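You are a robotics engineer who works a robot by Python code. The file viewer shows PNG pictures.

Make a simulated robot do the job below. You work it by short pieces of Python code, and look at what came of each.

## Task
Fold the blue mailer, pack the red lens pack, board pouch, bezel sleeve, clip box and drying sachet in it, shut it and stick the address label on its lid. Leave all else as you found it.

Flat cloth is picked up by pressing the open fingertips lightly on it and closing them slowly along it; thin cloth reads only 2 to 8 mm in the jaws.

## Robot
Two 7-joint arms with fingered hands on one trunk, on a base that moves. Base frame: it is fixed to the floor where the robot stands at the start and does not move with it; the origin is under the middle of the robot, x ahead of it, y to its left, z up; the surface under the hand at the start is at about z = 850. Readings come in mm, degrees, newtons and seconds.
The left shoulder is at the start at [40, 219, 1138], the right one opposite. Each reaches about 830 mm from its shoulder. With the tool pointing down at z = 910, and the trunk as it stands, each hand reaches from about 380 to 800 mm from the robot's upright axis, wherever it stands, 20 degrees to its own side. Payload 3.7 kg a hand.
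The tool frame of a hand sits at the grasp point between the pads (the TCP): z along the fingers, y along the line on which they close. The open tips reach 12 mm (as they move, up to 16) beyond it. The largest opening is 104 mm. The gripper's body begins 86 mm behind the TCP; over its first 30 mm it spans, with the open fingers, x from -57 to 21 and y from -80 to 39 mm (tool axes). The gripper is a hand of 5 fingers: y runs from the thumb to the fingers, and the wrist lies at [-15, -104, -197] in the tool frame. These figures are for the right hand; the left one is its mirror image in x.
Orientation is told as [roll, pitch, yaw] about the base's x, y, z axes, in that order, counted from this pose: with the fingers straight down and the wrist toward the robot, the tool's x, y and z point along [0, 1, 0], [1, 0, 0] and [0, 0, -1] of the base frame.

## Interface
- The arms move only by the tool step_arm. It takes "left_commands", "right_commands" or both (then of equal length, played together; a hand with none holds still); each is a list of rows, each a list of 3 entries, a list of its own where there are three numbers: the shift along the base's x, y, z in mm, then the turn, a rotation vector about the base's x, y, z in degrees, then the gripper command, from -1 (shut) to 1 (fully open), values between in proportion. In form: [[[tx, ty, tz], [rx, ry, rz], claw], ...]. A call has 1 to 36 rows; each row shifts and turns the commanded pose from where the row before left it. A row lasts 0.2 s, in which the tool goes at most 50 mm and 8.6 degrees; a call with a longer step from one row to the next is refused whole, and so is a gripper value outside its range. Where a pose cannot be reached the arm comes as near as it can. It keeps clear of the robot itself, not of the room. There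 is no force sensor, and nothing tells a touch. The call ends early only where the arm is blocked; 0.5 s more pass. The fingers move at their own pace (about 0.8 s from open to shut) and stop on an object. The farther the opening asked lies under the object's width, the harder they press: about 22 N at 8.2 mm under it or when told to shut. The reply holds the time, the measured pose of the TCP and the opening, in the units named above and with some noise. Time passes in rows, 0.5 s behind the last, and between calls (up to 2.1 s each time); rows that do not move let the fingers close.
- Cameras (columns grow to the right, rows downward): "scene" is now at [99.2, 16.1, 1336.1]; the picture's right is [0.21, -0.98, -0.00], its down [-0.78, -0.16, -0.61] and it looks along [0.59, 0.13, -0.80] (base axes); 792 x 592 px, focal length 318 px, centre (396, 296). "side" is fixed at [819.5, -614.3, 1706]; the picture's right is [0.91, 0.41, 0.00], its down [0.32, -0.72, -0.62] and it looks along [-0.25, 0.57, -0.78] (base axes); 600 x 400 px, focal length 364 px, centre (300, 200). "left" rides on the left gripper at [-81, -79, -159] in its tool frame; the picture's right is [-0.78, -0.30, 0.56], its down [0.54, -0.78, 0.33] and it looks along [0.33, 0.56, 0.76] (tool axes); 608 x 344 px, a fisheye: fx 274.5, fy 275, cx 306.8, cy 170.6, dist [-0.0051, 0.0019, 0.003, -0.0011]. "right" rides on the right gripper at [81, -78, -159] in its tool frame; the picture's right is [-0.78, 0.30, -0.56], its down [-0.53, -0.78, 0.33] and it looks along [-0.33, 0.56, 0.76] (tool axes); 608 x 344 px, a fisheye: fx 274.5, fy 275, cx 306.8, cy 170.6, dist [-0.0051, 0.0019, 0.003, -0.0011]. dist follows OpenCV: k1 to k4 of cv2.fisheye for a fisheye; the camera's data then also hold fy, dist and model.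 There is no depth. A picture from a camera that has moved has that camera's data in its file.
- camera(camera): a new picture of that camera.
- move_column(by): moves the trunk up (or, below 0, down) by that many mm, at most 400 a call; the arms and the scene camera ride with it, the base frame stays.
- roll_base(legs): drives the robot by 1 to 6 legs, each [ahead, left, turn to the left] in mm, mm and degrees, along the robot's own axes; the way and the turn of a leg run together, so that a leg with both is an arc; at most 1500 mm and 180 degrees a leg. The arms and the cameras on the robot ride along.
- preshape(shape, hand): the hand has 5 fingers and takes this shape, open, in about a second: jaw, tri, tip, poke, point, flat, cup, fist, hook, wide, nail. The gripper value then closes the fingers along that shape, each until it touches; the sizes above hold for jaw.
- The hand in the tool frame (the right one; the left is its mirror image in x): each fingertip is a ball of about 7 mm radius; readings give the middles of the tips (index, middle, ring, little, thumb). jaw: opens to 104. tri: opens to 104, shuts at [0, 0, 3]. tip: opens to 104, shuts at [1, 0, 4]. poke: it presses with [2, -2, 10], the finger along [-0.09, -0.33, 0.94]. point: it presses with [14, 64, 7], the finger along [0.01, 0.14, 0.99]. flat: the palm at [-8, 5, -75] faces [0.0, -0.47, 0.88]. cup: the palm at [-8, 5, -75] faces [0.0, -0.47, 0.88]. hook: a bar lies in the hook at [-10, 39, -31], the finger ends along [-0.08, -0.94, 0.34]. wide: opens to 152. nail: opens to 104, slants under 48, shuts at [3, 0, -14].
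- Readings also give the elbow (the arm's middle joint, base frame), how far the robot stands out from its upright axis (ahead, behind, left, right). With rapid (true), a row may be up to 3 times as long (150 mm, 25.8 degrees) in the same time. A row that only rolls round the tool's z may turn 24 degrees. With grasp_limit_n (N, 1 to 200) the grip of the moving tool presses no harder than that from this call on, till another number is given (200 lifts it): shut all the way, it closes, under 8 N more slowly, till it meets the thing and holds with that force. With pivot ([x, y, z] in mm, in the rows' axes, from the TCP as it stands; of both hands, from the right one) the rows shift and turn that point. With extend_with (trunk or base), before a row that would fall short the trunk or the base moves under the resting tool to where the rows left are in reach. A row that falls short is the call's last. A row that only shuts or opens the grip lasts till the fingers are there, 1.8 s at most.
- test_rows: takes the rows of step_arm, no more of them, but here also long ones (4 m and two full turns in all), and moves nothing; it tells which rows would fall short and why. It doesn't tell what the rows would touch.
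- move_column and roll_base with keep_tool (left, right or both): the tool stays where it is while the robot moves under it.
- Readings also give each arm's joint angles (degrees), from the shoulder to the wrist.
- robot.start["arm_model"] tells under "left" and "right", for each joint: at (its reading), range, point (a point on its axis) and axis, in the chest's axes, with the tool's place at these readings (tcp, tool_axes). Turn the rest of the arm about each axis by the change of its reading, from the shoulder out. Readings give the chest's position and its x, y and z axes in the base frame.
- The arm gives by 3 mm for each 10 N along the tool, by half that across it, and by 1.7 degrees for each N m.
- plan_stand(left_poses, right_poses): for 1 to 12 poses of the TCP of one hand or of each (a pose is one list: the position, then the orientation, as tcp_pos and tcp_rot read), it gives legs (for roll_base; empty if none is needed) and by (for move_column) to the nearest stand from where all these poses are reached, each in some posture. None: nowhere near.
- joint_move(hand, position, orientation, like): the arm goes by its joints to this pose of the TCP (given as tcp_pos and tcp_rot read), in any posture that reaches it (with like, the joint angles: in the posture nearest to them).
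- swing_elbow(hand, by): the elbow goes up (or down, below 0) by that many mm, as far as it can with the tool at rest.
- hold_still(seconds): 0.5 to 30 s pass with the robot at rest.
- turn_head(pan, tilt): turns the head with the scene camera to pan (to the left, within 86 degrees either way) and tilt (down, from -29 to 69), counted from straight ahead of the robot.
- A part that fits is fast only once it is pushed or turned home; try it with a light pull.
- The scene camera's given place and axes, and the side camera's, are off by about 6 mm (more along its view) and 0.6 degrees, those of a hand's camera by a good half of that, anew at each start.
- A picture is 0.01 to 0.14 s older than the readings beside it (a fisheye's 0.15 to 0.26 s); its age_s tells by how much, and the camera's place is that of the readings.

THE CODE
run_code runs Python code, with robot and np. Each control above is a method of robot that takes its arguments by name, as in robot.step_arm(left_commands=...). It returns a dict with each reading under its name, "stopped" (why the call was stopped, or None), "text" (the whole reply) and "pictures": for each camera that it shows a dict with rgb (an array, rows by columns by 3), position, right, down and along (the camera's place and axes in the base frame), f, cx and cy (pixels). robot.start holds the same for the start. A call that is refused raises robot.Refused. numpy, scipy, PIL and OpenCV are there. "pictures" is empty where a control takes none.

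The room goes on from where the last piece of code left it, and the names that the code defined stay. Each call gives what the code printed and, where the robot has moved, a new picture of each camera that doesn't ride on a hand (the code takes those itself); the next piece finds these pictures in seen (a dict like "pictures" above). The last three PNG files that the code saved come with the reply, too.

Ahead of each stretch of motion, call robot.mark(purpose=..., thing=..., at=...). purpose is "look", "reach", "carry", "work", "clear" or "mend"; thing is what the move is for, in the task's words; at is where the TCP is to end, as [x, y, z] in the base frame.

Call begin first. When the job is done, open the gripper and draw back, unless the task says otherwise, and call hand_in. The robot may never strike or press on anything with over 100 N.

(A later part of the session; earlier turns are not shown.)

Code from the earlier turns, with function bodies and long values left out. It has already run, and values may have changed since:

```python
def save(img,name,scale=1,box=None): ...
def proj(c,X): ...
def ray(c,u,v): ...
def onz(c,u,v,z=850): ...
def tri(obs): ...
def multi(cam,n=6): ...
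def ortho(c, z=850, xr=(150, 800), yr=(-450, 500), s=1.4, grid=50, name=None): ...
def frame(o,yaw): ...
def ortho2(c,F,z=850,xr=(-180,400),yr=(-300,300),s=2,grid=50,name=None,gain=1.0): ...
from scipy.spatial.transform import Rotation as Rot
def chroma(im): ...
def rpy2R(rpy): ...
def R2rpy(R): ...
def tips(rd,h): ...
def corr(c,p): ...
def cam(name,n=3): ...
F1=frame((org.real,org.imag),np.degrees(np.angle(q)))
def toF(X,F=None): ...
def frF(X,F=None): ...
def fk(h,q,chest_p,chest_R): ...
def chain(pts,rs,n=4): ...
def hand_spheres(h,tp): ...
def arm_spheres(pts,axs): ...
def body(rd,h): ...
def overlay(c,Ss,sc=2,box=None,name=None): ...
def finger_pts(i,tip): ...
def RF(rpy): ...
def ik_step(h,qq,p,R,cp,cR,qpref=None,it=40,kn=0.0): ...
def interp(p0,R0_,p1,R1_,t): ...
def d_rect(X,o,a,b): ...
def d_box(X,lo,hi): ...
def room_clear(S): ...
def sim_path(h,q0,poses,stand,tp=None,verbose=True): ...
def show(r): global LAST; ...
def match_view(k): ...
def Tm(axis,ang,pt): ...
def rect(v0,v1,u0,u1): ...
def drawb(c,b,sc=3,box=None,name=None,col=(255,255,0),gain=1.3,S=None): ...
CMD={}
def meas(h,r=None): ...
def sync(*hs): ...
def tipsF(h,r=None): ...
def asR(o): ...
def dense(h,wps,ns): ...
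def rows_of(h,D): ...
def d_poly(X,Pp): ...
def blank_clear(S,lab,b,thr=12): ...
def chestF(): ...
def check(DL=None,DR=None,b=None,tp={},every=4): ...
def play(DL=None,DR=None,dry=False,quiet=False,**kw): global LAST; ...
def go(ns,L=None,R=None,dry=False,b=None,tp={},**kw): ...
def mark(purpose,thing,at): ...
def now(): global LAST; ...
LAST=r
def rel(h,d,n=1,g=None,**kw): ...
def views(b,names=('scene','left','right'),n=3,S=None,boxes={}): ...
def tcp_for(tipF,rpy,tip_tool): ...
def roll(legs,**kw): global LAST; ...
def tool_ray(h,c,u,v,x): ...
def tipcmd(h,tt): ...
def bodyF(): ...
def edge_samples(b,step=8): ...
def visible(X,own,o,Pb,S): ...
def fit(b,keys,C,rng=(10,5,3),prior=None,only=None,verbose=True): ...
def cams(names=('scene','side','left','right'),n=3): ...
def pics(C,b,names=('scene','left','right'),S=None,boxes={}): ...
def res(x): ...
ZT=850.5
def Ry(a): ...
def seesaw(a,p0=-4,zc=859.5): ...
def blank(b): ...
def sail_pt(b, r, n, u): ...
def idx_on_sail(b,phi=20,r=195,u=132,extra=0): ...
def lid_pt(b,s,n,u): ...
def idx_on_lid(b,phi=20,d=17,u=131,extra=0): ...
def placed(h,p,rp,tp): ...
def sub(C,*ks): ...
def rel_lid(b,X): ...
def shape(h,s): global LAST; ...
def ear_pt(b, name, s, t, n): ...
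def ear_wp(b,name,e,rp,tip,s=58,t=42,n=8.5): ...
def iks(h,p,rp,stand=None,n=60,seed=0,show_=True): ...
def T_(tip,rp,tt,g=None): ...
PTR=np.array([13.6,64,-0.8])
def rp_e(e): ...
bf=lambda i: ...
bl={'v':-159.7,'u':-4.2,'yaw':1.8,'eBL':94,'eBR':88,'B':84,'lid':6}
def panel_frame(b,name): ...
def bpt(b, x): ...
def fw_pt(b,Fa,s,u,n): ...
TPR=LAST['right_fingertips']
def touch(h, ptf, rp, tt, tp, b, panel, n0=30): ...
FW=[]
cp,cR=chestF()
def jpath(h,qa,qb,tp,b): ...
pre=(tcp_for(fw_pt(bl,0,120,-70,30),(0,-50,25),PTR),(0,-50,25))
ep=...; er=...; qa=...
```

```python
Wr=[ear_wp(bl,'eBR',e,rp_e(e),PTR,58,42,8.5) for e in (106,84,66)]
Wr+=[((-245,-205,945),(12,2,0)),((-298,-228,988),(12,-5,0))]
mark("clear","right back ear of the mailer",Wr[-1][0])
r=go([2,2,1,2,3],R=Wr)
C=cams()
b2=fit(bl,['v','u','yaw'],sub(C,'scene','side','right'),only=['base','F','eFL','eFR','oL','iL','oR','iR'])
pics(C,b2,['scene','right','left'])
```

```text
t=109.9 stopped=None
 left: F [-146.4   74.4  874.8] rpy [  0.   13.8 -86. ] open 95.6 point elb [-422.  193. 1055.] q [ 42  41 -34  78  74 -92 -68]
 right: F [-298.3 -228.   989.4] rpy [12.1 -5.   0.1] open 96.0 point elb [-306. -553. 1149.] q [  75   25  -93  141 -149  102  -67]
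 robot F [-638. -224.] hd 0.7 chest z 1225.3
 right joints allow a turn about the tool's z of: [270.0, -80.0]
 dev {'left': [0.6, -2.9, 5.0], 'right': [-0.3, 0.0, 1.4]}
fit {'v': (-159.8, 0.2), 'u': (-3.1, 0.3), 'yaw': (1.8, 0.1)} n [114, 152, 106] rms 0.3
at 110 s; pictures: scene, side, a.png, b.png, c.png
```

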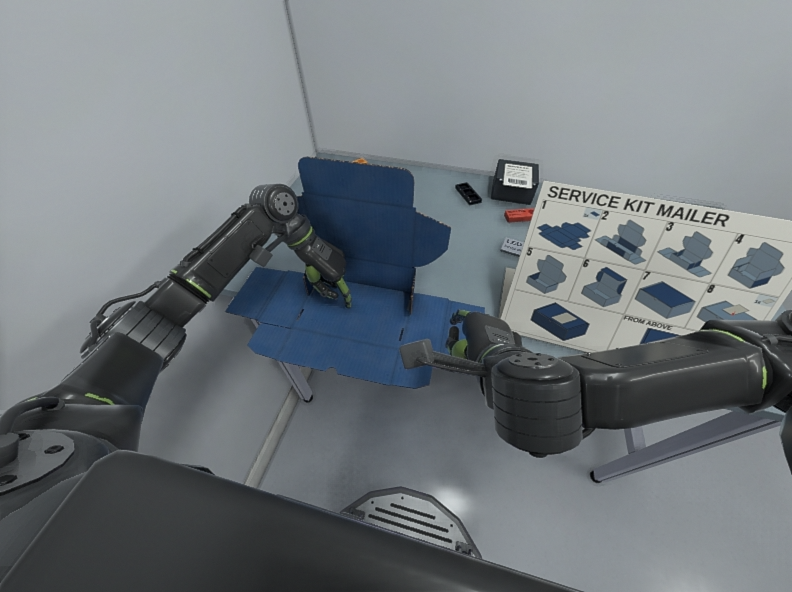

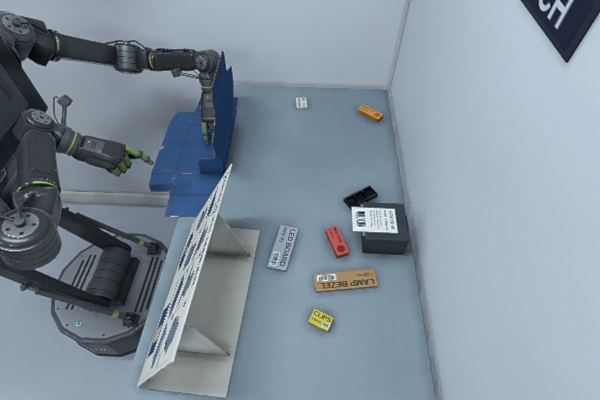

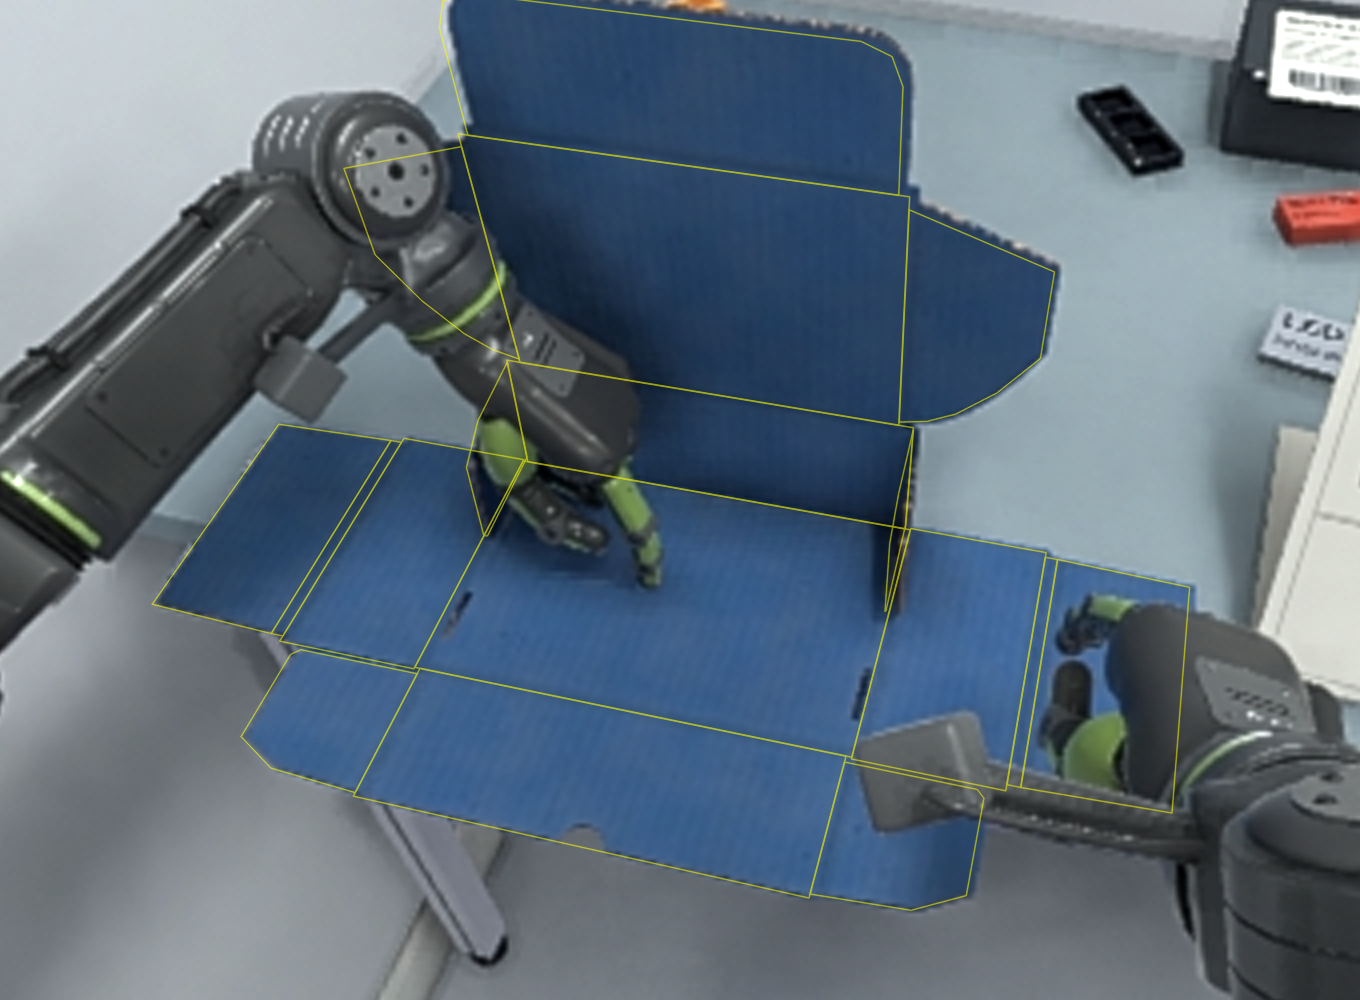

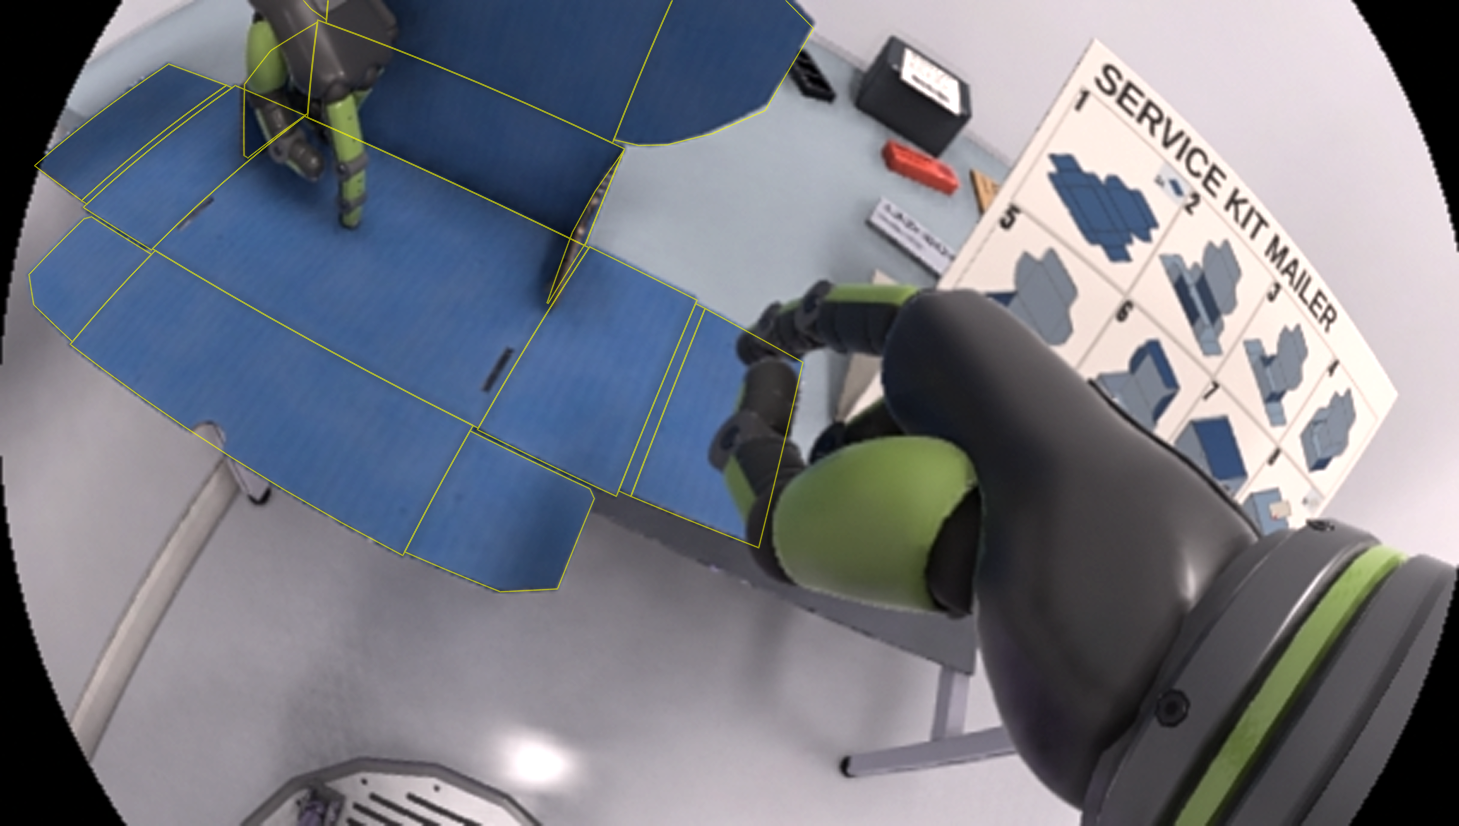

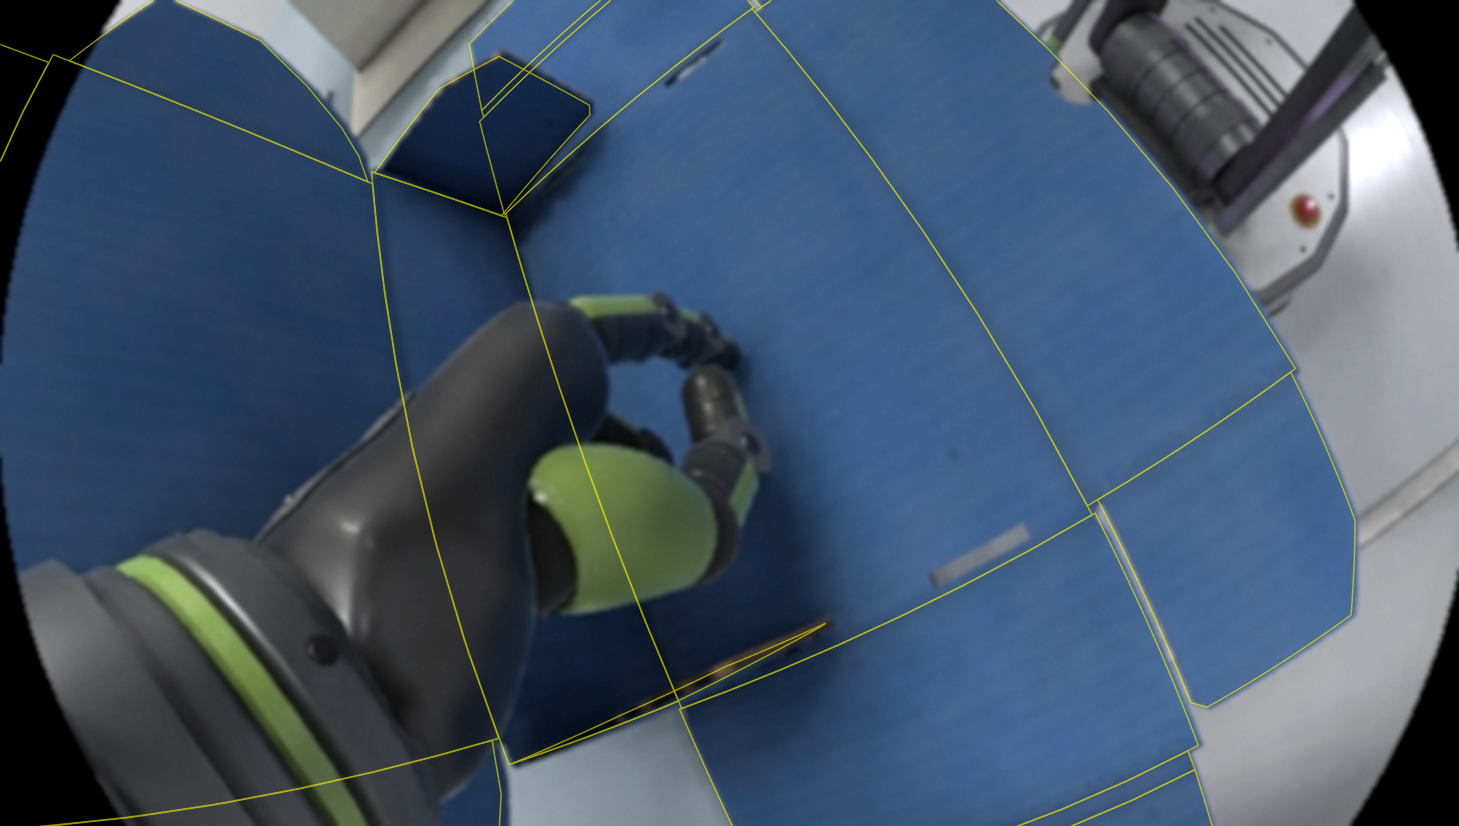

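```python
bl.update({'v':-159.8,'u':-3.8,'eBR':87,'B':84,'lid':4})
def jmove(h,p,rp,like):
    global LAST
    o=R2rpy(F1[1]@asR(rp))
    r=robot.joint_move(hand=h,position=[float(x) for x in frF(p)],orientation=[float(x) for x in o],like=[float(x) for x in like])
    show(r); CMD[h]=(np.array(p,float),asR(rp))
    if r['stopped'] or np.linalg.norm(meas(h)[0]-p)>6: print(r['text']); sync(h)
    return r
print(R2rpy(F1[1]@asR(pre[1])))
mark("reach","front wall of the mailer",pre[0])
try:
    r=jmove('right',pre[0],pre[1],[21,9,-114,88,-73,-84,108])
except robot.Refused as e: print('refused',e)
print(meas('left')[0]-CMD['left'][0])
```

```text
[  0.         -50.          46.29688297]
t=114.6 stopped=None
 left: F [-146.2   74.5  874.8] rpy [  0.   13.8 -85.9] open 0.0 point elb [-421.  197. 1052.] q [ 43  40 -34  78  74 -91 -68]
 right: F [-385.3 -109.3  771.3] rpy [  0.  -49.9  25. ] open 96.0 point elb [-502. -482.  922.] q [  18   10 -110   88  -75  -81  107]
 robot F [-638. -224.] hd 0.7 chest z 1224.8
[ 0.79532819 -2.76014796  5.04113871]
at 115 s; pictures: scene, side
```

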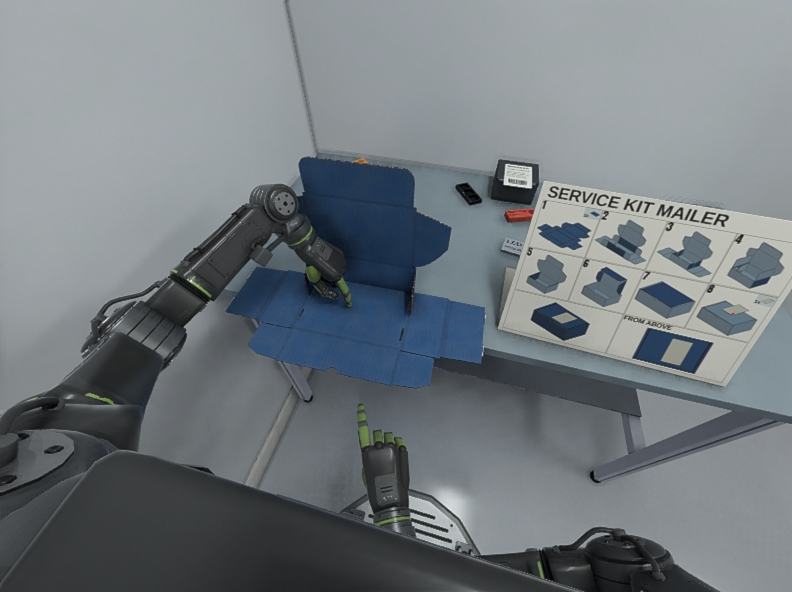

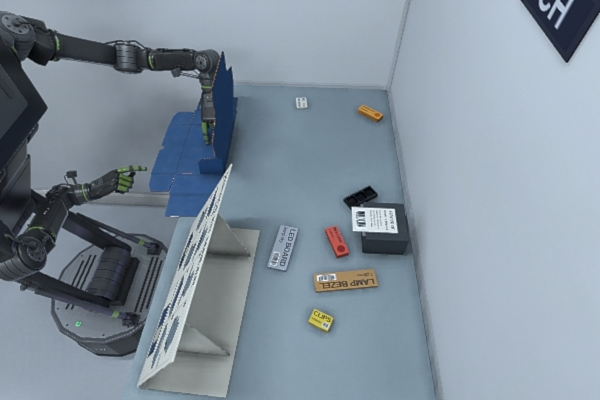

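```python
C=cams()
drawb(C['right'],bl,2.4,None,'a.png')
TPR=LAST['right_fingertips']; print(TPR)
Fs=[0,15,35,60,85,108,130]
FW=[]
for Fa,pt in zip(Fs,(-50,-49,-46,-40,-32,-24,-16)):
    rp=(0,pt,25); p,n,l=touch('right',lambda n:fw_pt(bl,Fa,60,-50,n),rp,PTR,TPR,{**bl,'F':Fa},'F')
    if Fa>=60: p=tcp_for(fw_pt(bl,Fa,60,-50,8.3),rp,PTR)
    FW.append((p,rp)); print(Fa,p.round(1),n,l)
F0=[(FW[0][0]+np.array([-4,0,-14]),FW[0][1])]
nsF=[3,1,2,2,2,2,2,3]; tt=np.cumsum(nsF)
go(nsF,R=F0+FW,dry=True,b=lambda i:{**bl,'F':float(np.interp(i+1,tt[1:],Fs))})
S,lab=placed('left',meas('left')[0],meas('left')[1],LAST['left_fingertips']); print(blank_clear(S,lab,{**bl,'F':130},25))
```

```text
[[14.2, 62.7, -0.8], [-9.4, -7.3, -57.0], [-24.9, -8.5, -62.0], [-36.7, -10.4, -66.8], [17.0, 30.8, -27.8]]
0 [-325.6  -87.5  782. ] 20.0 f0
15 [-327.7  -87.9  805.6] 13.0 f0
35 [-322.4  -88.7  832.8] 8.0 f0
60 [-310.1  -90.2  857.6] 7.0 f0
85 [-291.2  -91.7  876. ] 7.0 f0
108 [-271.   -92.7  884.4] 7.0 f0
130 [-252.3  -93.4  884.4] 7.5 f0
  row 4 right {'F': (0, 'f0')}
  row 8 right {'F': (1, 'f0')}
  row 12 right {'F': (0, 'f0')}
  row 16 right {'F': (1, 'f0')}
 check {} {'left': [43, 40, -35, 77, 72, -91, -68], 'right': [39, 7, -81, 109, -6, -81, 64]}
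 max step {'right_commands': (29, np.float64(4.0))}
 test: ['every row is in reach']
{'base': (-1, 'f0'), 'F': (19, 'f4'), 'B': (13, 'f3'), 'lid': (10, 'palm'), 'tuck': (17, 'wrist'), 'eBL': (18, 'f4'), 'wL': (16, 'wrist')}
at 115 s; pictures: scene, side, a.png
```

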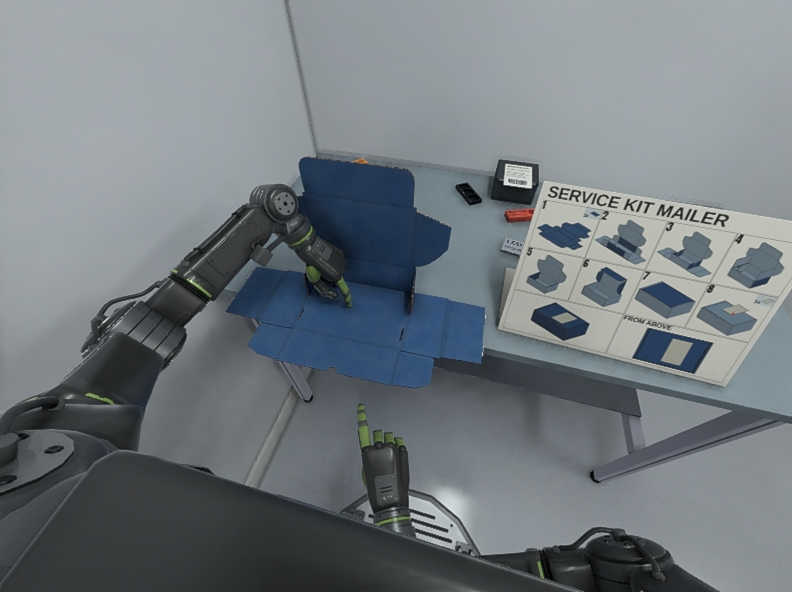

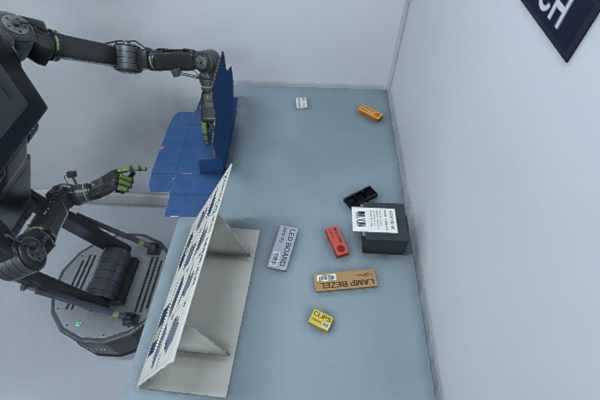

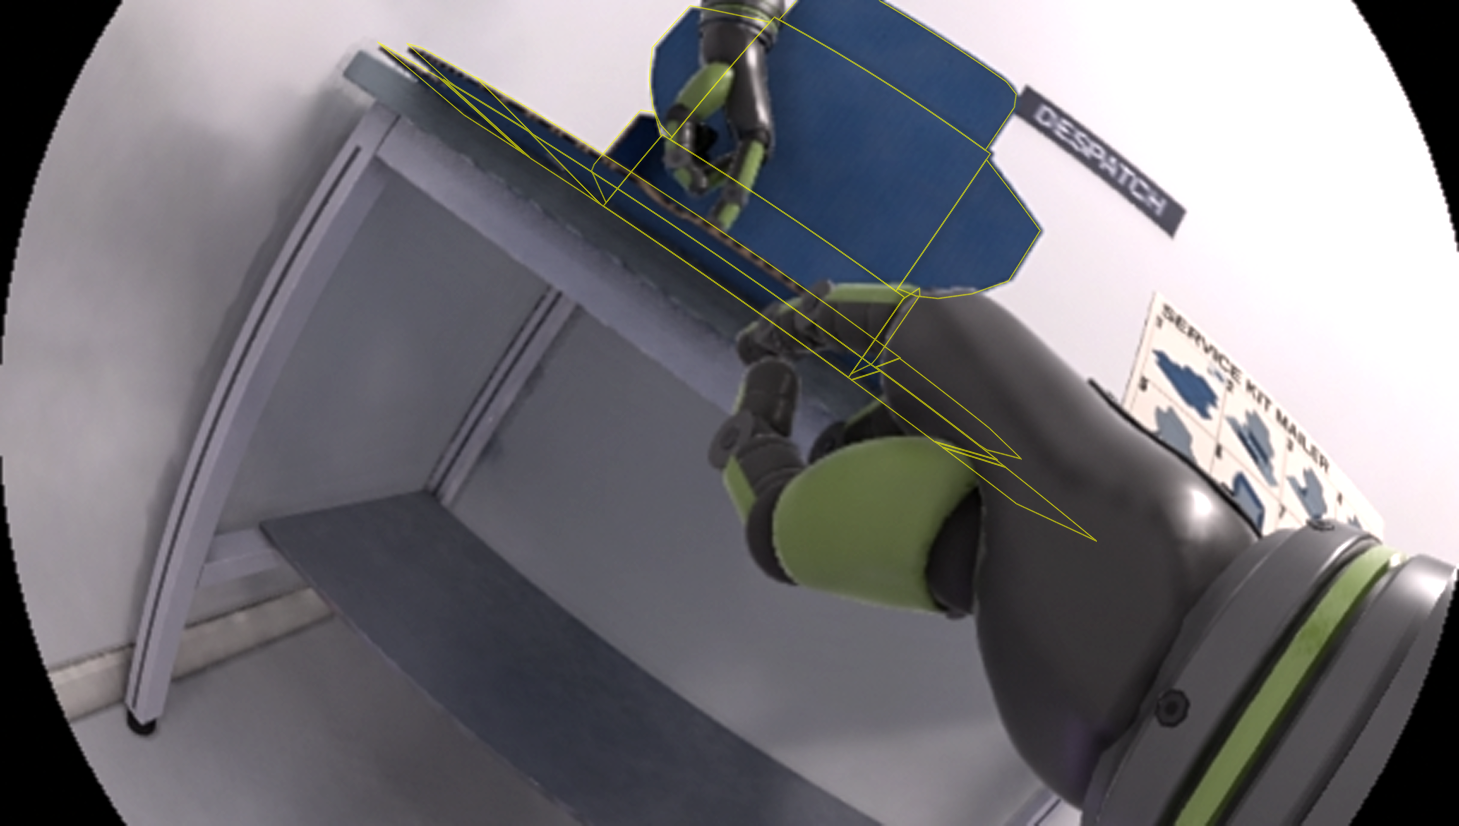

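```python
mark("work","front wall of the mailer",FW[-1][0])
r=go(nsF,R=F0+FW)
C=cams()
b2=fit({**bl,'F':130},['v','u','yaw'],sub(C,'scene','side'),only=['base','oL','iL','oR','iR'])
pics(C,b2,['scene','side','left'])
```

```text
t=118.5 stopped=None
 left: F [-143.9   74.5  875.7] rpy [  0.3  13.8 -85.5] open 95.7 point elb [-419.  198. 1053.] q [ 42  41 -34  78  73 -91 -68]
 right: F [-253.4  -90.4  887.8] rpy [  0.3 -16.5  25.6] open 0.0 point elb [-392. -463.  982.] q [ 40   7 -81 110  -6 -82  64]
 robot F [-638. -224.] hd 0.7 chest z 1223.7
 right joints allow a turn about the tool's z of: [40.0, -240.0]
 dev {'left': [3.1, -2.8, 5.9], 'right': [-1.1, 3.0, 3.4]}
fit {'v': (-138.2, 0.3), 'u': (-4.9, 0.5), 'yaw': (9.8, 0.1)} n [96, 127] rms 0.44
at 119 s; pictures: scene, side, a.png, b.png, c.png
```

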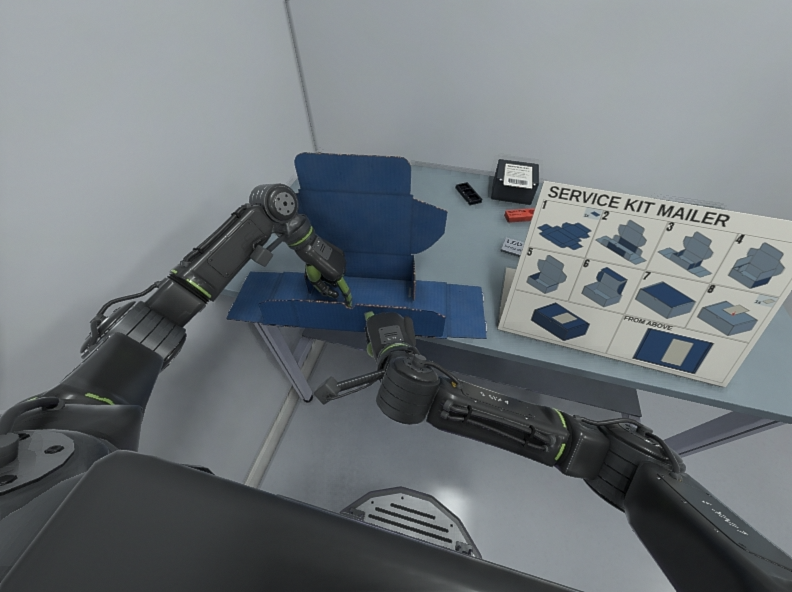

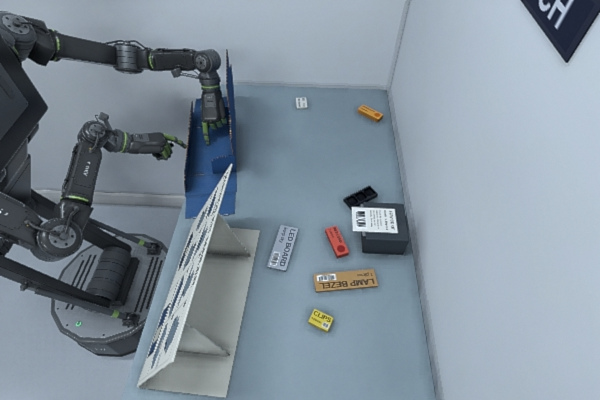

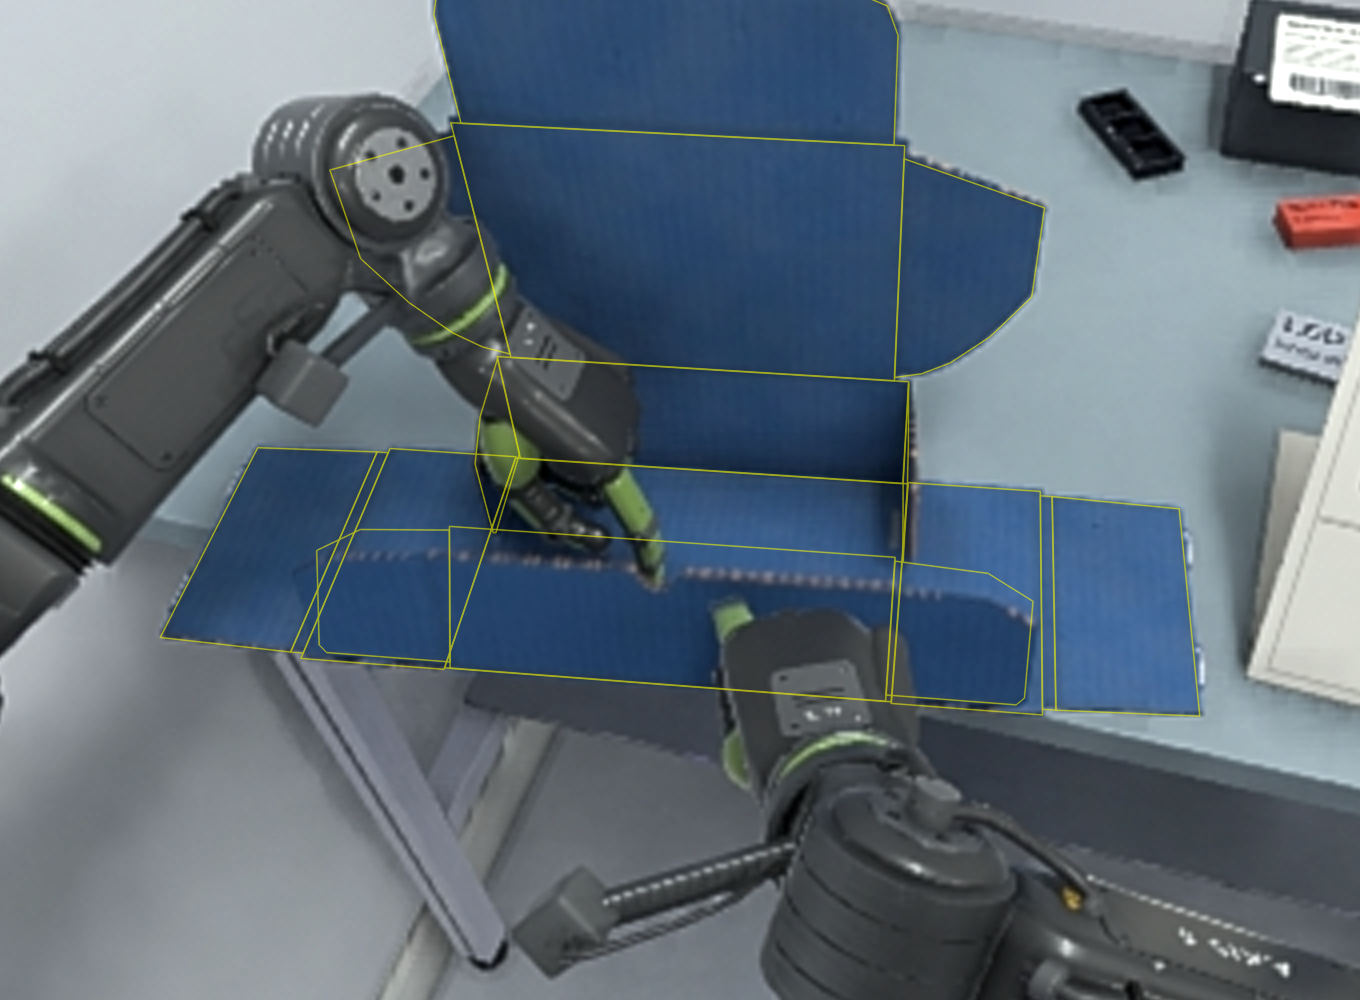

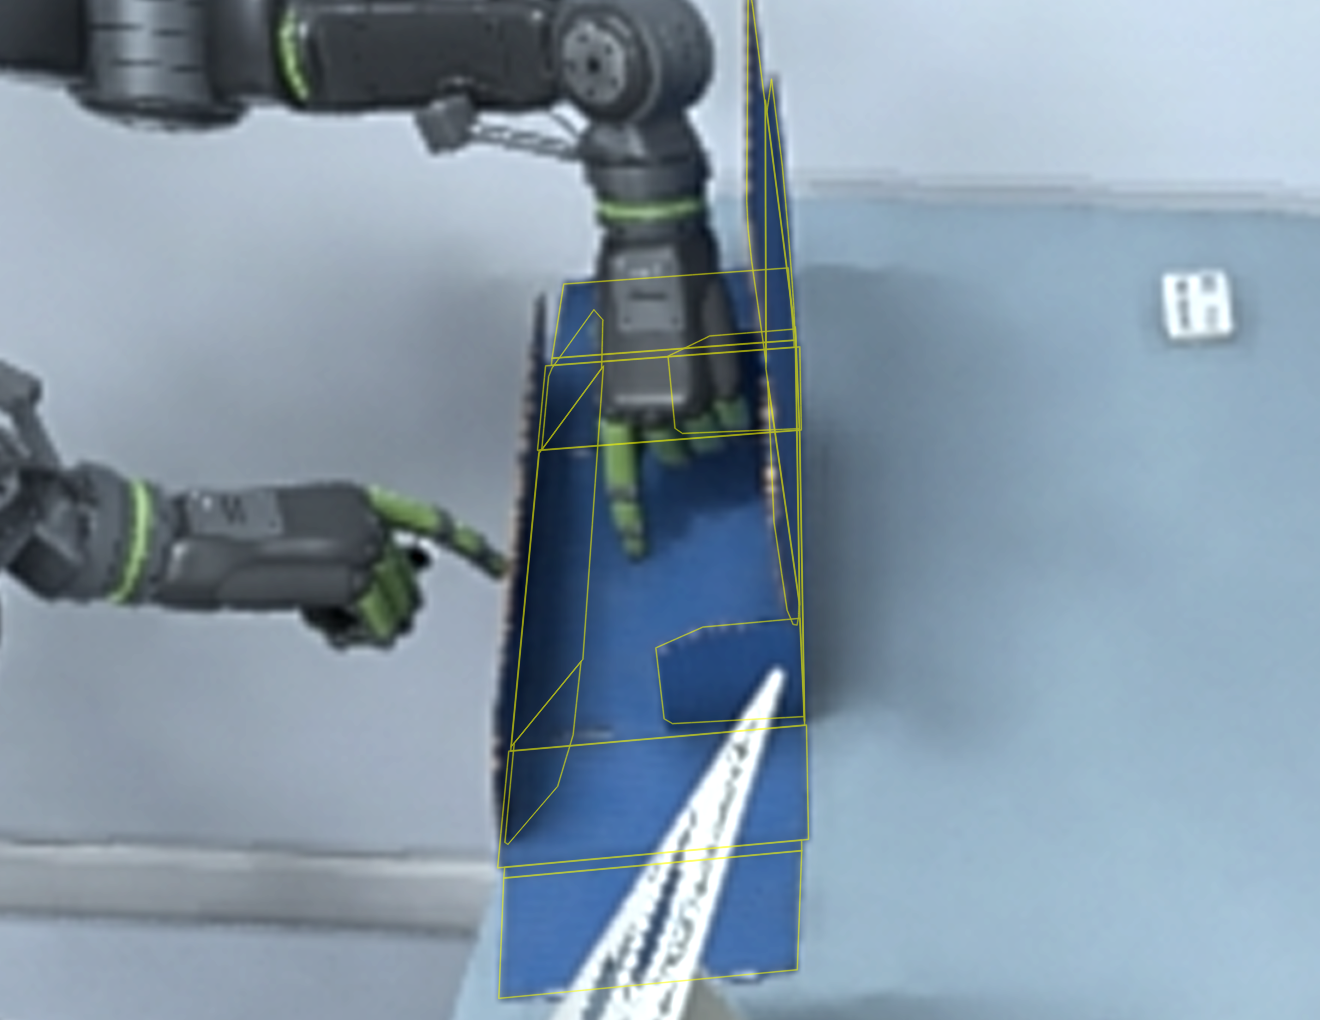

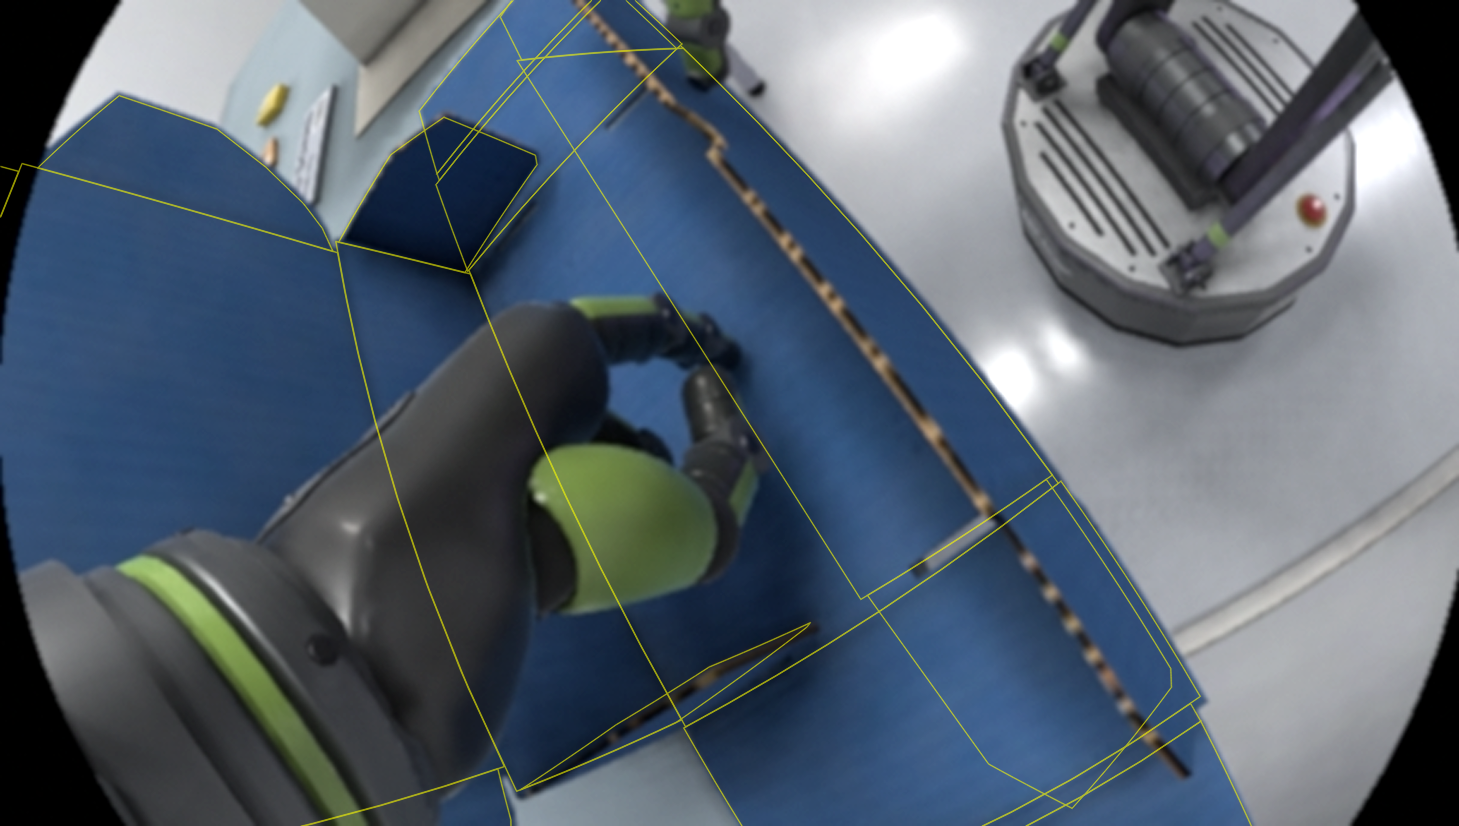

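```python
bl.update({'v':-138.2,'u':-4.9,'yaw':9.8,'F':98})
print(LAST['left_fingertips'][0],LAST['right_fingertips'][0])
def toB(b,X): return Rot.from_euler('z',-b['yaw'],degrees=True).apply(np.array(X,float)-np.array([b['v'],b['u'],ZT+1]))
print('R tip',toB(bl,tipsF('right')[0]).round(1),'L tip',toB(bl,tipsF('left')[0]).round(1))
drawb(C['left'],bl,2.4,None,'a.png')
rpY=(0,12,75)
R1=[T_(fw_pt(bl,80,58,-42,9),(0,-16,28),PTR),T_(fw_pt(bl,60,66,-50,12),(0,-10,38),PTR),T_(bpt(bl,(-118,-66,92)),(0,0,55),PTR),T_(bpt(bl,(-80,-80,88)),rpY,PTR)]
ns1=[2,2,3,3]
go(ns1,R=R1,dry=True,b=lambda i:{**bl,'F':max(65,98-9*(i+1))})
```

```text
[-13.1, 63.5, 0.0] [14.6, 70.3, -2.8]
R tip [-68.  -32.5  59. ] L tip [-10.8  19.    9. ]
  row 0 right {'F': (-7, 'f0')}
  row 4 right {'F': (2, 'f0')}
 check {} {'left': [43, 40, -35, 77, 72, -91, -68], 'right': [69, 14, -74, 93, 70, -76, 0]}
 max step {'right_commands': (26, np.float64(7.8))}
 test: ['every row is in reach']
at 119 s; pictures: scene, side, a.png
```

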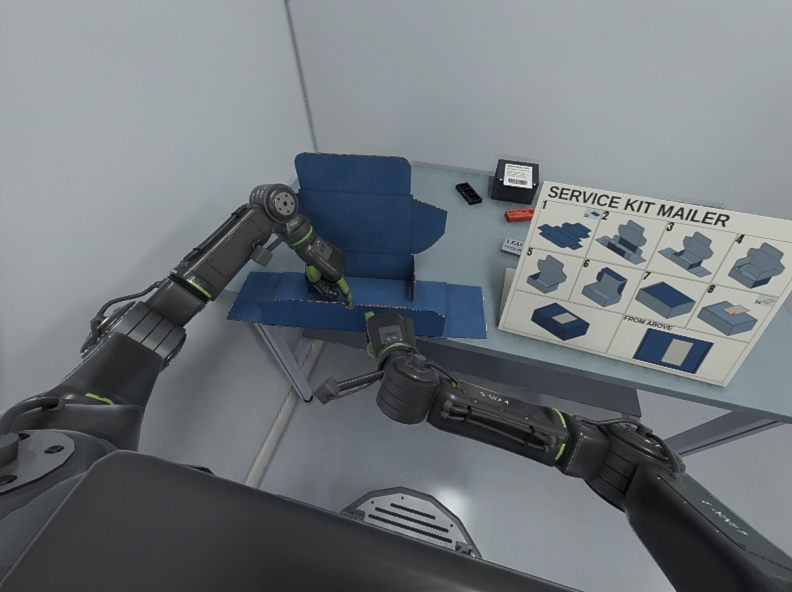

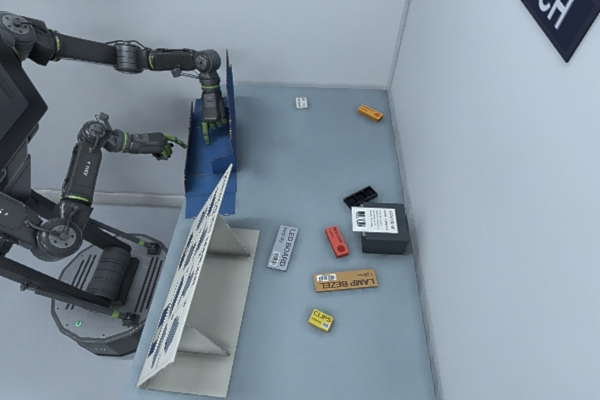

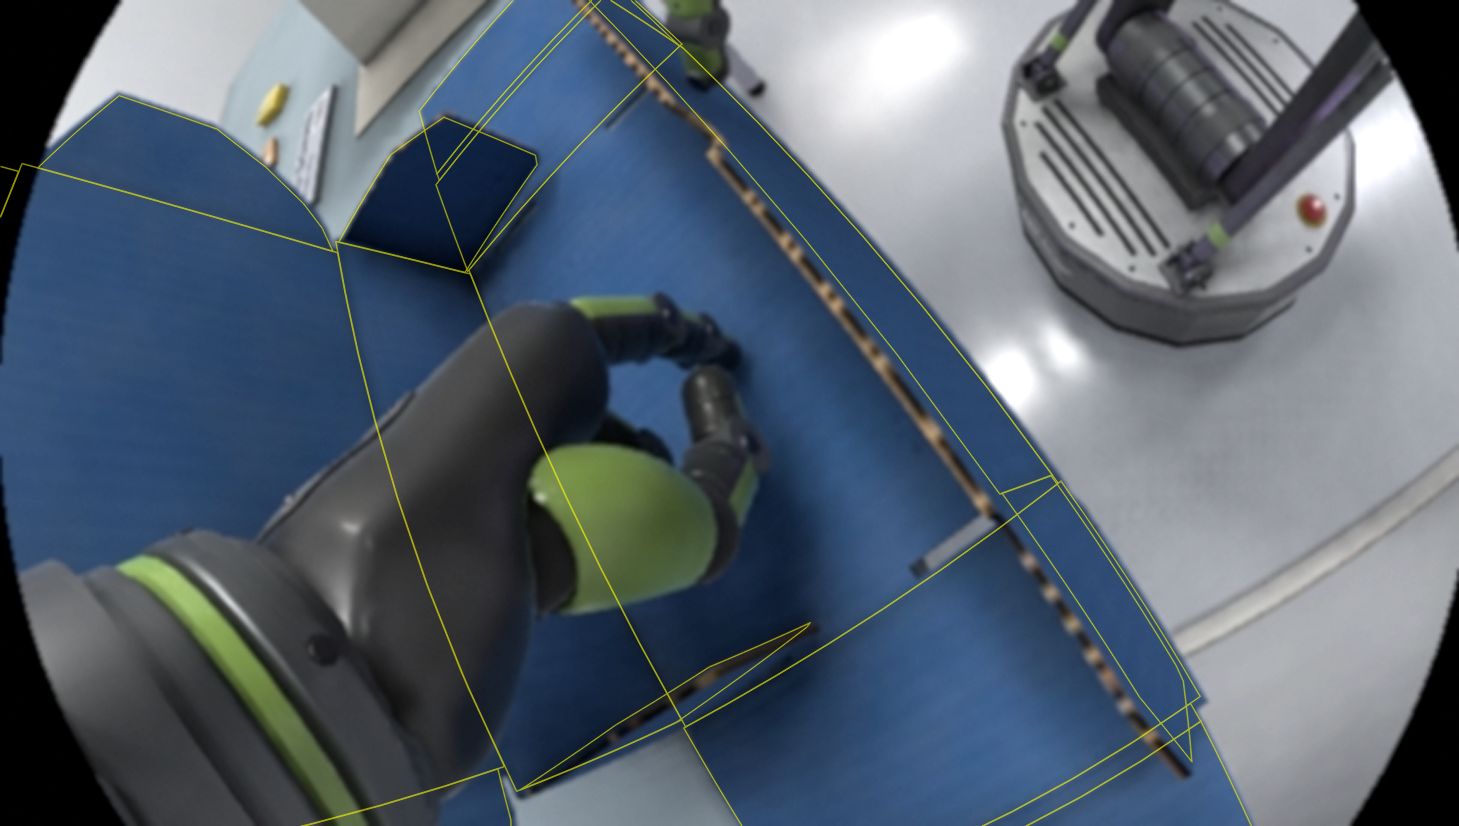

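```python
R1=[T_(fw_pt(bl,82,60,-40,9),(0,-16,28),PTR),T_(fw_pt(bl,60,66,-50,14),(0,-10,38),PTR),T_(bpt(bl,(-122,-66,90)),(0,0,55),PTR),T_(bpt(bl,(-78,-80,90)),rpY,PTR)]
mark("mend","blue mailer that slid: hook it back by its front wall",R1[-1][0])
r=go([2,2,3,3],R=R1)
C=cams()
b2=fit({**bl,'F':65},['v','u','yaw','F'],sub(C,'scene','side','left'),only=['base','oL','iL','oR','iR','F','eFL','eFR'])
pics(C,b2,['scene','right','left'])
```

```text
t=122.4 stopped=None
 left: F [-144.5   74.3  875.3] rpy [  0.1  13.8 -85.7] open 95.7 point elb [-420.  195. 1055.] q [ 42  41 -34  78  73 -91 -68]
 right: F [-205.2 -161.7  954.5] rpy [-0.1 12.2 75.1] open 95.9 point elb [-305. -499. 1114.] q [ 68  14 -72  94  69 -78  -1]
 robot F [-638. -224.] hd 0.7 chest z 1225.1
 right joints allow a turn about the tool's z of: [150.0, -100.0]
 dev {'left': [2.5, -3.0, 5.5], 'right': [-0.6, -0.5, 0.5]}
fit {'v': (-138.4, 0.2), 'u': (-4.5, 0.3), 'yaw': (9.9, 0.1), 'F': (69.1, 0.3)} n [116, 135, 55] rms 0.43
at 122 s; pictures: scene, side, a.png, b.png, c.png
```

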